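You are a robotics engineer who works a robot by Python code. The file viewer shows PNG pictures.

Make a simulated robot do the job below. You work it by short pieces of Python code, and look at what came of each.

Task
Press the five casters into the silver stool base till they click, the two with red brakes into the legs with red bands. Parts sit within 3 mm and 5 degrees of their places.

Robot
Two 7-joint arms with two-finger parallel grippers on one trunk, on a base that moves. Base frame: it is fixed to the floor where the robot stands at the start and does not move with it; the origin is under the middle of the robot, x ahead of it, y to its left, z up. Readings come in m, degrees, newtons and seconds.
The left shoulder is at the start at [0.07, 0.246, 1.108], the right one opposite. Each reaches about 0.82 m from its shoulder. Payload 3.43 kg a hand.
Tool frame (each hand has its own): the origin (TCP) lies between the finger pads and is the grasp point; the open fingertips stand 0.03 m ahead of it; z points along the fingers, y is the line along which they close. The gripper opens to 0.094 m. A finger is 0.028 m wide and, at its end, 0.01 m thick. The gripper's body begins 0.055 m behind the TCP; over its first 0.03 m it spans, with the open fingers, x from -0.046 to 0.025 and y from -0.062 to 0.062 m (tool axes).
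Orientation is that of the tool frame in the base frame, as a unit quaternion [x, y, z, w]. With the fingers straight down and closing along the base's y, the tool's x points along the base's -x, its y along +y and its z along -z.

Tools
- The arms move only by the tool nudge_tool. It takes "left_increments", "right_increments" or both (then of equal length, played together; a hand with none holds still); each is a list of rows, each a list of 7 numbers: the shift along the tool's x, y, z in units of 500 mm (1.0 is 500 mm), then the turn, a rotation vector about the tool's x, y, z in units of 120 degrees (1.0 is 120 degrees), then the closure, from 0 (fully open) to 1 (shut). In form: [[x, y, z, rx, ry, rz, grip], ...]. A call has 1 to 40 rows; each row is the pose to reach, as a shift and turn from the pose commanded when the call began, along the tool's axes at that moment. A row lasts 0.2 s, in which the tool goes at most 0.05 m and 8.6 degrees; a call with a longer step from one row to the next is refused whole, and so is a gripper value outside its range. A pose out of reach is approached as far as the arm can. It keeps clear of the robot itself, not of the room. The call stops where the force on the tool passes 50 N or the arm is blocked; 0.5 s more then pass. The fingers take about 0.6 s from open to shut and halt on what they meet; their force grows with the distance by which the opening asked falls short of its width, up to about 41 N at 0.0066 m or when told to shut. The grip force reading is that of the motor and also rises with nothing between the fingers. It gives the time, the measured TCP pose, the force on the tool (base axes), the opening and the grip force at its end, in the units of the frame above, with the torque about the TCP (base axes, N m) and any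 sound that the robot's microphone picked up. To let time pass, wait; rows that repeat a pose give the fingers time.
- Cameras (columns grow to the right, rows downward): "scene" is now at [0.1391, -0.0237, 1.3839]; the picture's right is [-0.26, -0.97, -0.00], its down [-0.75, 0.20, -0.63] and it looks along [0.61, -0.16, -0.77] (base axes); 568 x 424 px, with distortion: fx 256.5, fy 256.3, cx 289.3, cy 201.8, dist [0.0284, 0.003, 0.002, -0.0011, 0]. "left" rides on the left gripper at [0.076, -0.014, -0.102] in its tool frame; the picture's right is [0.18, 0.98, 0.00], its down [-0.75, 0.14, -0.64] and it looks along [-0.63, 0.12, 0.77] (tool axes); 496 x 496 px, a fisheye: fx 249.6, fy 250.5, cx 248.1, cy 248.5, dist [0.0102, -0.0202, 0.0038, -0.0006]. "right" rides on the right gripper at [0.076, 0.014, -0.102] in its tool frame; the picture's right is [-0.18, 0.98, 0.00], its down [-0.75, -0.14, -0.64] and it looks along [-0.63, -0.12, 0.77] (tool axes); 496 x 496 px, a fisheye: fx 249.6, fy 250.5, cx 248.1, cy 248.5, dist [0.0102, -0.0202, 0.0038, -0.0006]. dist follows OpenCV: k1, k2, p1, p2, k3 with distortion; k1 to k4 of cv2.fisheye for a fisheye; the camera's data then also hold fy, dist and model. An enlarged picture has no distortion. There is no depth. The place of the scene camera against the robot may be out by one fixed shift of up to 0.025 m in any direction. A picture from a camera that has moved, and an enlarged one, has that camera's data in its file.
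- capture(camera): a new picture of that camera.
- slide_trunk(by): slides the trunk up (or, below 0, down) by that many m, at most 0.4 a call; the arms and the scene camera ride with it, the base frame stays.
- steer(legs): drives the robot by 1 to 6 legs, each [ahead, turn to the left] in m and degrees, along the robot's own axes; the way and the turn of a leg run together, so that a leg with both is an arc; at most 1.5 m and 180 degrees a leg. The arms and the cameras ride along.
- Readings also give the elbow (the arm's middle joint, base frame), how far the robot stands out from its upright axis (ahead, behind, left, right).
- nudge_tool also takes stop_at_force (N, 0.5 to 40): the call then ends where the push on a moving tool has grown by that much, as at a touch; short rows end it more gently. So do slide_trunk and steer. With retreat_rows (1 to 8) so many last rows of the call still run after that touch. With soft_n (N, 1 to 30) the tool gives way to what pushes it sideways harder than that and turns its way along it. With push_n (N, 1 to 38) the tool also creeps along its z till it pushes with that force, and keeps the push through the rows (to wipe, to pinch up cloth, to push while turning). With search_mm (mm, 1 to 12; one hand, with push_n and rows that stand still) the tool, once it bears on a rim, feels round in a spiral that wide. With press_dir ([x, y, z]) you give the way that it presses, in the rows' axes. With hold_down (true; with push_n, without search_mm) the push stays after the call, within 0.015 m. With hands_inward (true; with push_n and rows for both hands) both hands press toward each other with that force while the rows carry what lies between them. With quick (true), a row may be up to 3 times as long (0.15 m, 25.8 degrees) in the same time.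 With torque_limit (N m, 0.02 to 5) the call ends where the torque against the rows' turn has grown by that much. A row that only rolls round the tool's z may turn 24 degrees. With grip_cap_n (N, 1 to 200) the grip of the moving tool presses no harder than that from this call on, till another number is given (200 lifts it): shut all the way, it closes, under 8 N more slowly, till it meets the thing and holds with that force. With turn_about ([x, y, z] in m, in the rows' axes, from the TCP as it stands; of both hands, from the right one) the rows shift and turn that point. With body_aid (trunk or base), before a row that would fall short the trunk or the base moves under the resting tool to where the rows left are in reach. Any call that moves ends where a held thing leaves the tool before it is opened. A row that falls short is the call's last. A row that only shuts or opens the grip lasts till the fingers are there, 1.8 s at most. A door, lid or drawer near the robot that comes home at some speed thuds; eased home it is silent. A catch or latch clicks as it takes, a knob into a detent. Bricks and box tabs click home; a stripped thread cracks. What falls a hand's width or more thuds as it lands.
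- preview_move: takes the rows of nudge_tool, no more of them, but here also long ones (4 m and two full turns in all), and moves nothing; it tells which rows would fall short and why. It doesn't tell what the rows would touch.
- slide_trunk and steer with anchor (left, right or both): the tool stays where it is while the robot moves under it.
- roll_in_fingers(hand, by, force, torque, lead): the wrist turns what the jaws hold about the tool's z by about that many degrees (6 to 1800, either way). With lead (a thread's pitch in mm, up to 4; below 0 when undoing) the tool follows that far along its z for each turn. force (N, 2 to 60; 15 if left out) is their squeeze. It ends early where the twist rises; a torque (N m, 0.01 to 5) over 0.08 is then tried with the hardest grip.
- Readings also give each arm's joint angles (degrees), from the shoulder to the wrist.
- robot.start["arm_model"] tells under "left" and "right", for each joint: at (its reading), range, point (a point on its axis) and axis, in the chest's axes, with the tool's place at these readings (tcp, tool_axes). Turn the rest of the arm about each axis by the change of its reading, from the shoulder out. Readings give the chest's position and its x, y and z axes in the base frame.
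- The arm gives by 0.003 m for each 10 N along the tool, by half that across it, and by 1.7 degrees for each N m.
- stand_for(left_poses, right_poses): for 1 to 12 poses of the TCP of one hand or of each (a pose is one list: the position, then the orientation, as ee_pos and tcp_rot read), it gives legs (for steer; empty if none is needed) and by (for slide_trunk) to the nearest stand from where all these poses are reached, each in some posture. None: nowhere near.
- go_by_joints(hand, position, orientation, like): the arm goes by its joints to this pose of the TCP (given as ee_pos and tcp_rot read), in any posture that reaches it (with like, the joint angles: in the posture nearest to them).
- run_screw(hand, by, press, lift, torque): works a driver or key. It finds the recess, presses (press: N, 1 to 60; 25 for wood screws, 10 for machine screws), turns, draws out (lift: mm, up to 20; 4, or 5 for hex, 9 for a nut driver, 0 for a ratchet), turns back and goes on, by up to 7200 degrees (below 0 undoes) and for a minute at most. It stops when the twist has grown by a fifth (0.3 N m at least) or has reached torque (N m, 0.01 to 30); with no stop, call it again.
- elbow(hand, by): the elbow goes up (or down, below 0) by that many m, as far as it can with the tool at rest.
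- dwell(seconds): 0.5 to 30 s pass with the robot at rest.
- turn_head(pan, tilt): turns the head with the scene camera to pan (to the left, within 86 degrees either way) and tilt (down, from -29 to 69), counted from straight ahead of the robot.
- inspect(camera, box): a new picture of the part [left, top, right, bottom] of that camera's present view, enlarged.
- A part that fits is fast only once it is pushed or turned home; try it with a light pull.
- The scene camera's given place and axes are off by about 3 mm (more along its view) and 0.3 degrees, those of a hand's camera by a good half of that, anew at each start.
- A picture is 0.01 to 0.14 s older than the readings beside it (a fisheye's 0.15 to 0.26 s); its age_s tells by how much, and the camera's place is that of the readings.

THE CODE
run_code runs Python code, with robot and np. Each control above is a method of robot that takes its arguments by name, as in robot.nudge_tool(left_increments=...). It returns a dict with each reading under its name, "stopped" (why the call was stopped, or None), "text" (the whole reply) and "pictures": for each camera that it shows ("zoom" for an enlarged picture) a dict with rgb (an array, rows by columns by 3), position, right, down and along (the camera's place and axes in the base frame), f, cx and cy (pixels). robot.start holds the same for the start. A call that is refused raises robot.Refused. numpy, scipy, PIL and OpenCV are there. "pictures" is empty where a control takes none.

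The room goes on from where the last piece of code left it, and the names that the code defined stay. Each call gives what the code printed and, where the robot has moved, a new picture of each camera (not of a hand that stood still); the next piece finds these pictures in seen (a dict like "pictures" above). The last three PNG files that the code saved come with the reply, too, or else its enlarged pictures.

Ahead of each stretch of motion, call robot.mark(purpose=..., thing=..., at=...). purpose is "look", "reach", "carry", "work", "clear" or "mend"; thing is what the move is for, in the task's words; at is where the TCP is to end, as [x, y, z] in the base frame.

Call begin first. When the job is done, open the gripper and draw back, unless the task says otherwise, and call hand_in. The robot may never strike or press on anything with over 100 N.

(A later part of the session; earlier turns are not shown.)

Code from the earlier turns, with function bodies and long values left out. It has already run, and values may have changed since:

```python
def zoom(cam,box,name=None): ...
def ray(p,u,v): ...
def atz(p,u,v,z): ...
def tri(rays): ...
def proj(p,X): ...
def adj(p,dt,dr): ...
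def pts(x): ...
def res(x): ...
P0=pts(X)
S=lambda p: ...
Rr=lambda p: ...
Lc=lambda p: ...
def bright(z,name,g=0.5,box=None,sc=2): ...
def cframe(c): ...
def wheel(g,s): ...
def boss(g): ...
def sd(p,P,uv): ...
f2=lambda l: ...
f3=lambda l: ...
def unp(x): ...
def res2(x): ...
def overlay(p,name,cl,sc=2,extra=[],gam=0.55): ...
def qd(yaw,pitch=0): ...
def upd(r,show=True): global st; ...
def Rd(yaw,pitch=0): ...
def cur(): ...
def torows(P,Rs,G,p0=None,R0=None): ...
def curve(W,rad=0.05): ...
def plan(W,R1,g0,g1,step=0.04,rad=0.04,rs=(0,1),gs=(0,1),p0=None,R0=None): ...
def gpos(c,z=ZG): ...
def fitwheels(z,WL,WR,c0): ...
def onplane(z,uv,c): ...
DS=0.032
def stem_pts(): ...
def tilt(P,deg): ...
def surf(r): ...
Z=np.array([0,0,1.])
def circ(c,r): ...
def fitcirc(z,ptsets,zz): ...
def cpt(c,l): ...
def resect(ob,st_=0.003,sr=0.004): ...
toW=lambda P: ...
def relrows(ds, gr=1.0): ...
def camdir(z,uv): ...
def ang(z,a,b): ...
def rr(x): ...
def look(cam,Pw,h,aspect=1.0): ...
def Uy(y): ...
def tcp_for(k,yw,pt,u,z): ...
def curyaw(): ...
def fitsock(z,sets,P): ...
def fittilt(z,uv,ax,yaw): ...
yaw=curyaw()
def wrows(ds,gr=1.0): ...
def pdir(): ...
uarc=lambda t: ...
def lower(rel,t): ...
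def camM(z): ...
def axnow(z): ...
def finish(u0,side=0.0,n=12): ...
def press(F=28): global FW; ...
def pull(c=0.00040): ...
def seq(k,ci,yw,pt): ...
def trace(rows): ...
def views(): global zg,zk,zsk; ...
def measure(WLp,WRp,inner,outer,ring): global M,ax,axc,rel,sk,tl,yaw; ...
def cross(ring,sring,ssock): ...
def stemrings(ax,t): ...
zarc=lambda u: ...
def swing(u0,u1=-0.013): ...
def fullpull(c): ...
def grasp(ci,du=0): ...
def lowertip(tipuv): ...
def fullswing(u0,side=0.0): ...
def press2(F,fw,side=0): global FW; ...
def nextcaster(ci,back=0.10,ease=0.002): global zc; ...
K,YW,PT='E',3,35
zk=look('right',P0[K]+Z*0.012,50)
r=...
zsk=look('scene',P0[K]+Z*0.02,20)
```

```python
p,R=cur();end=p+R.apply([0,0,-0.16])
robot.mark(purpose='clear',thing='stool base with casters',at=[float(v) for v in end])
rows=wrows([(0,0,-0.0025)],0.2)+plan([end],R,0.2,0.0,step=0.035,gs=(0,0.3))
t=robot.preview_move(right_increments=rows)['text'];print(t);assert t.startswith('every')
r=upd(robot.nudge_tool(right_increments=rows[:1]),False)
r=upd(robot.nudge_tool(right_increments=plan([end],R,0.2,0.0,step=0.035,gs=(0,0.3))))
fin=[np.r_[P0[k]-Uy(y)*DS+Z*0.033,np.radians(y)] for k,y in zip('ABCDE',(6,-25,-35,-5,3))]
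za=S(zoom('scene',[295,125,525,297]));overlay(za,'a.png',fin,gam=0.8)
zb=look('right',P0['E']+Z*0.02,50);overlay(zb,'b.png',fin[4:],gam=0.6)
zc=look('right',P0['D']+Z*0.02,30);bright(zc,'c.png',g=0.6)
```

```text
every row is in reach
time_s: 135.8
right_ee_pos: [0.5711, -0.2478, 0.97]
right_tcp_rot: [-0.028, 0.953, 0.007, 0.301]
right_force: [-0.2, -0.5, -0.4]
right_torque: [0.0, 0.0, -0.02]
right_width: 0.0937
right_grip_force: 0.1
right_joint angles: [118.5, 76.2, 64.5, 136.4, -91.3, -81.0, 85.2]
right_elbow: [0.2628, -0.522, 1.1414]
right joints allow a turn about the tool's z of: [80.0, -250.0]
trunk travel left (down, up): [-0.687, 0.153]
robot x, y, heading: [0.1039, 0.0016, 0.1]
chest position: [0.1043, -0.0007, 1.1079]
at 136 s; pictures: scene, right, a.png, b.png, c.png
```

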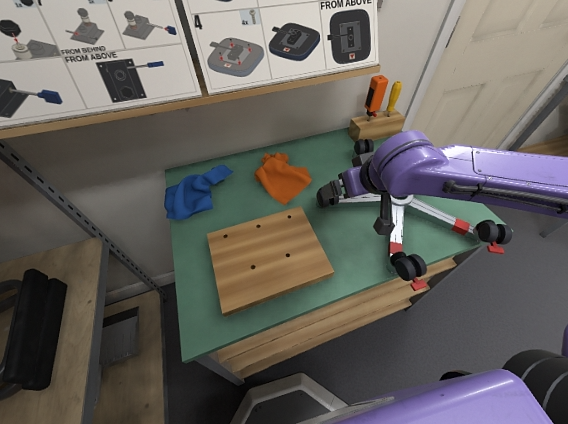

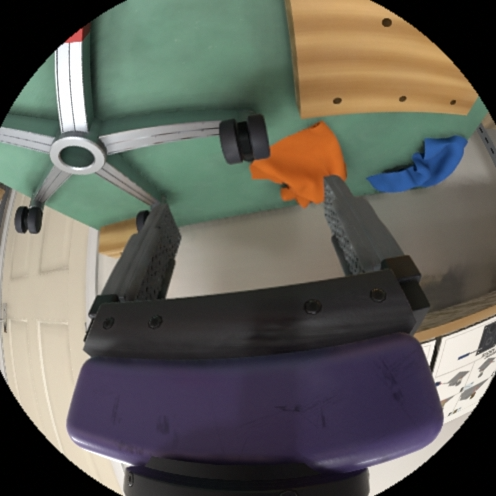

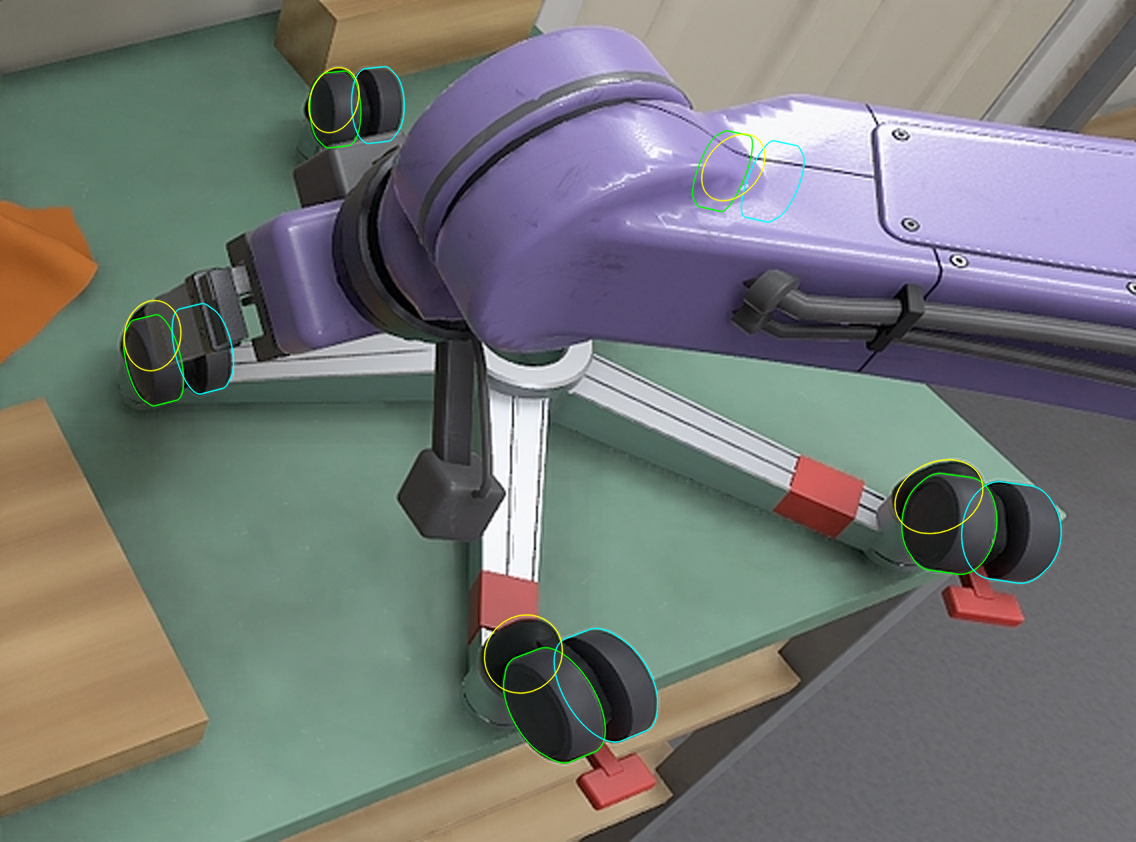

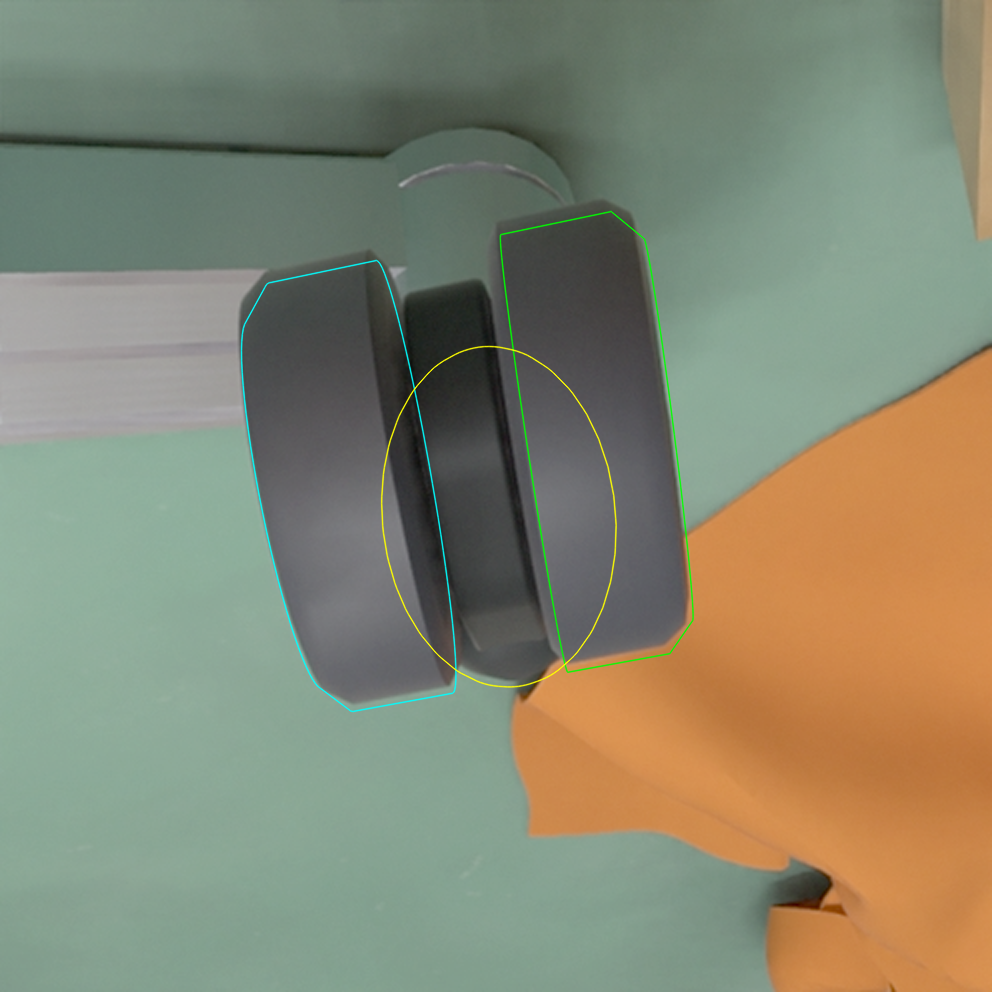

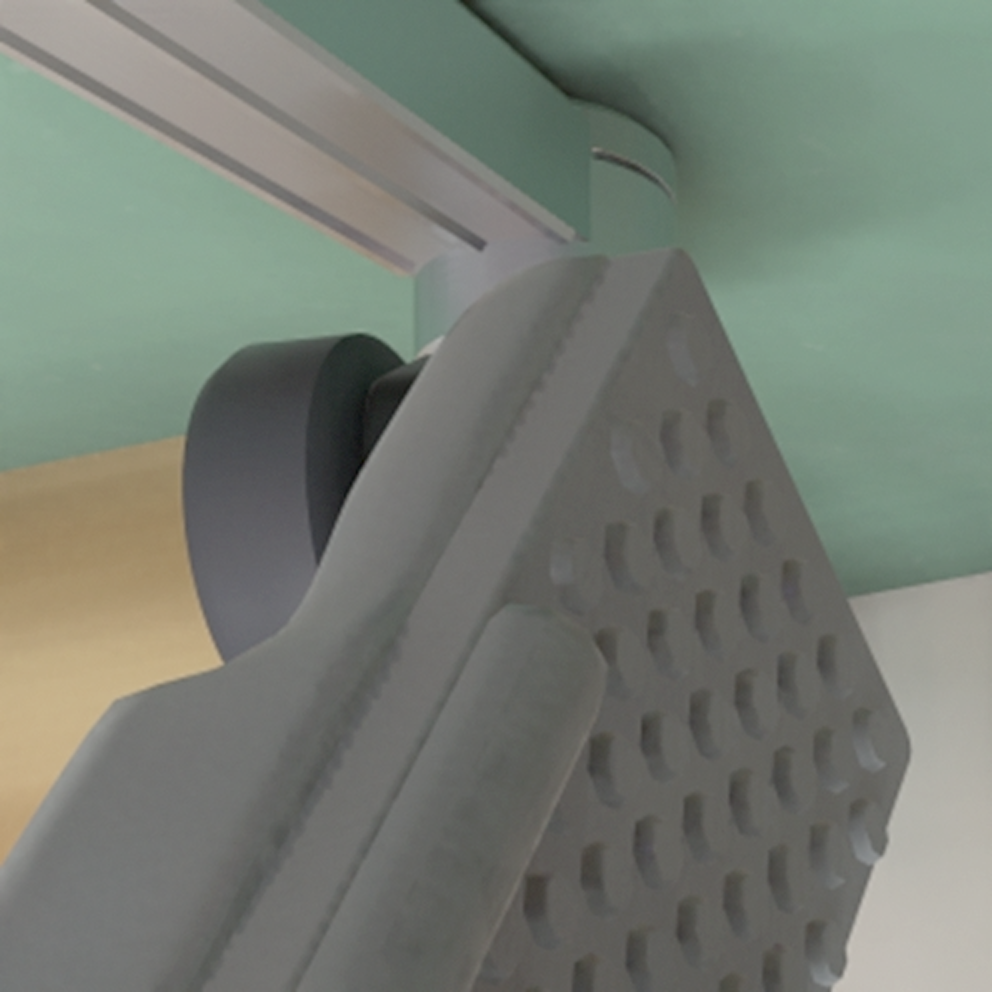

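```python
zc=look('right',P0['C']+Z*0.02,28);overlay(zc,'a.png',fin[2:3],extra=[circ(P0['C']-Z*0.002,0.017),circ(np.r_[P0['C'][:2],0.763],0.017)],gam=0.6)
```

```text
at 136 s; pictures: a.png
```

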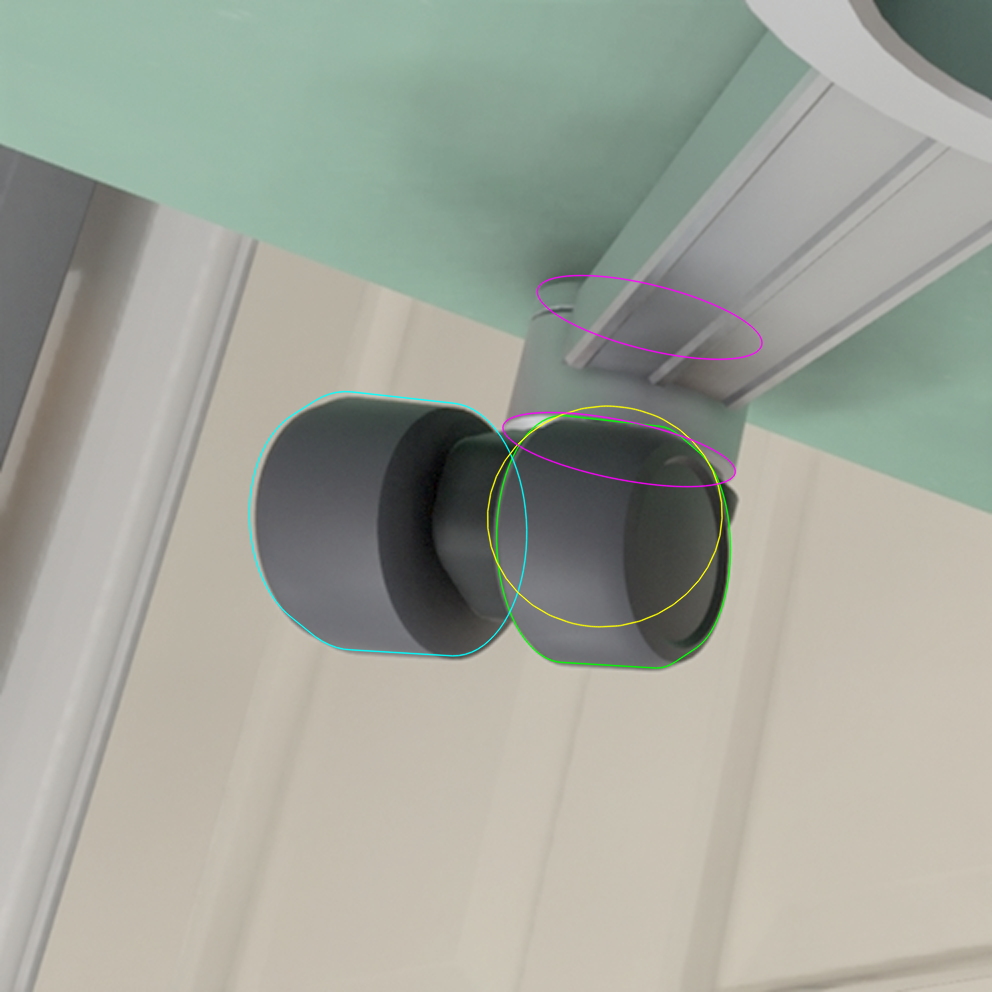

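Request:
hand_in()

```text
Handed in.
```

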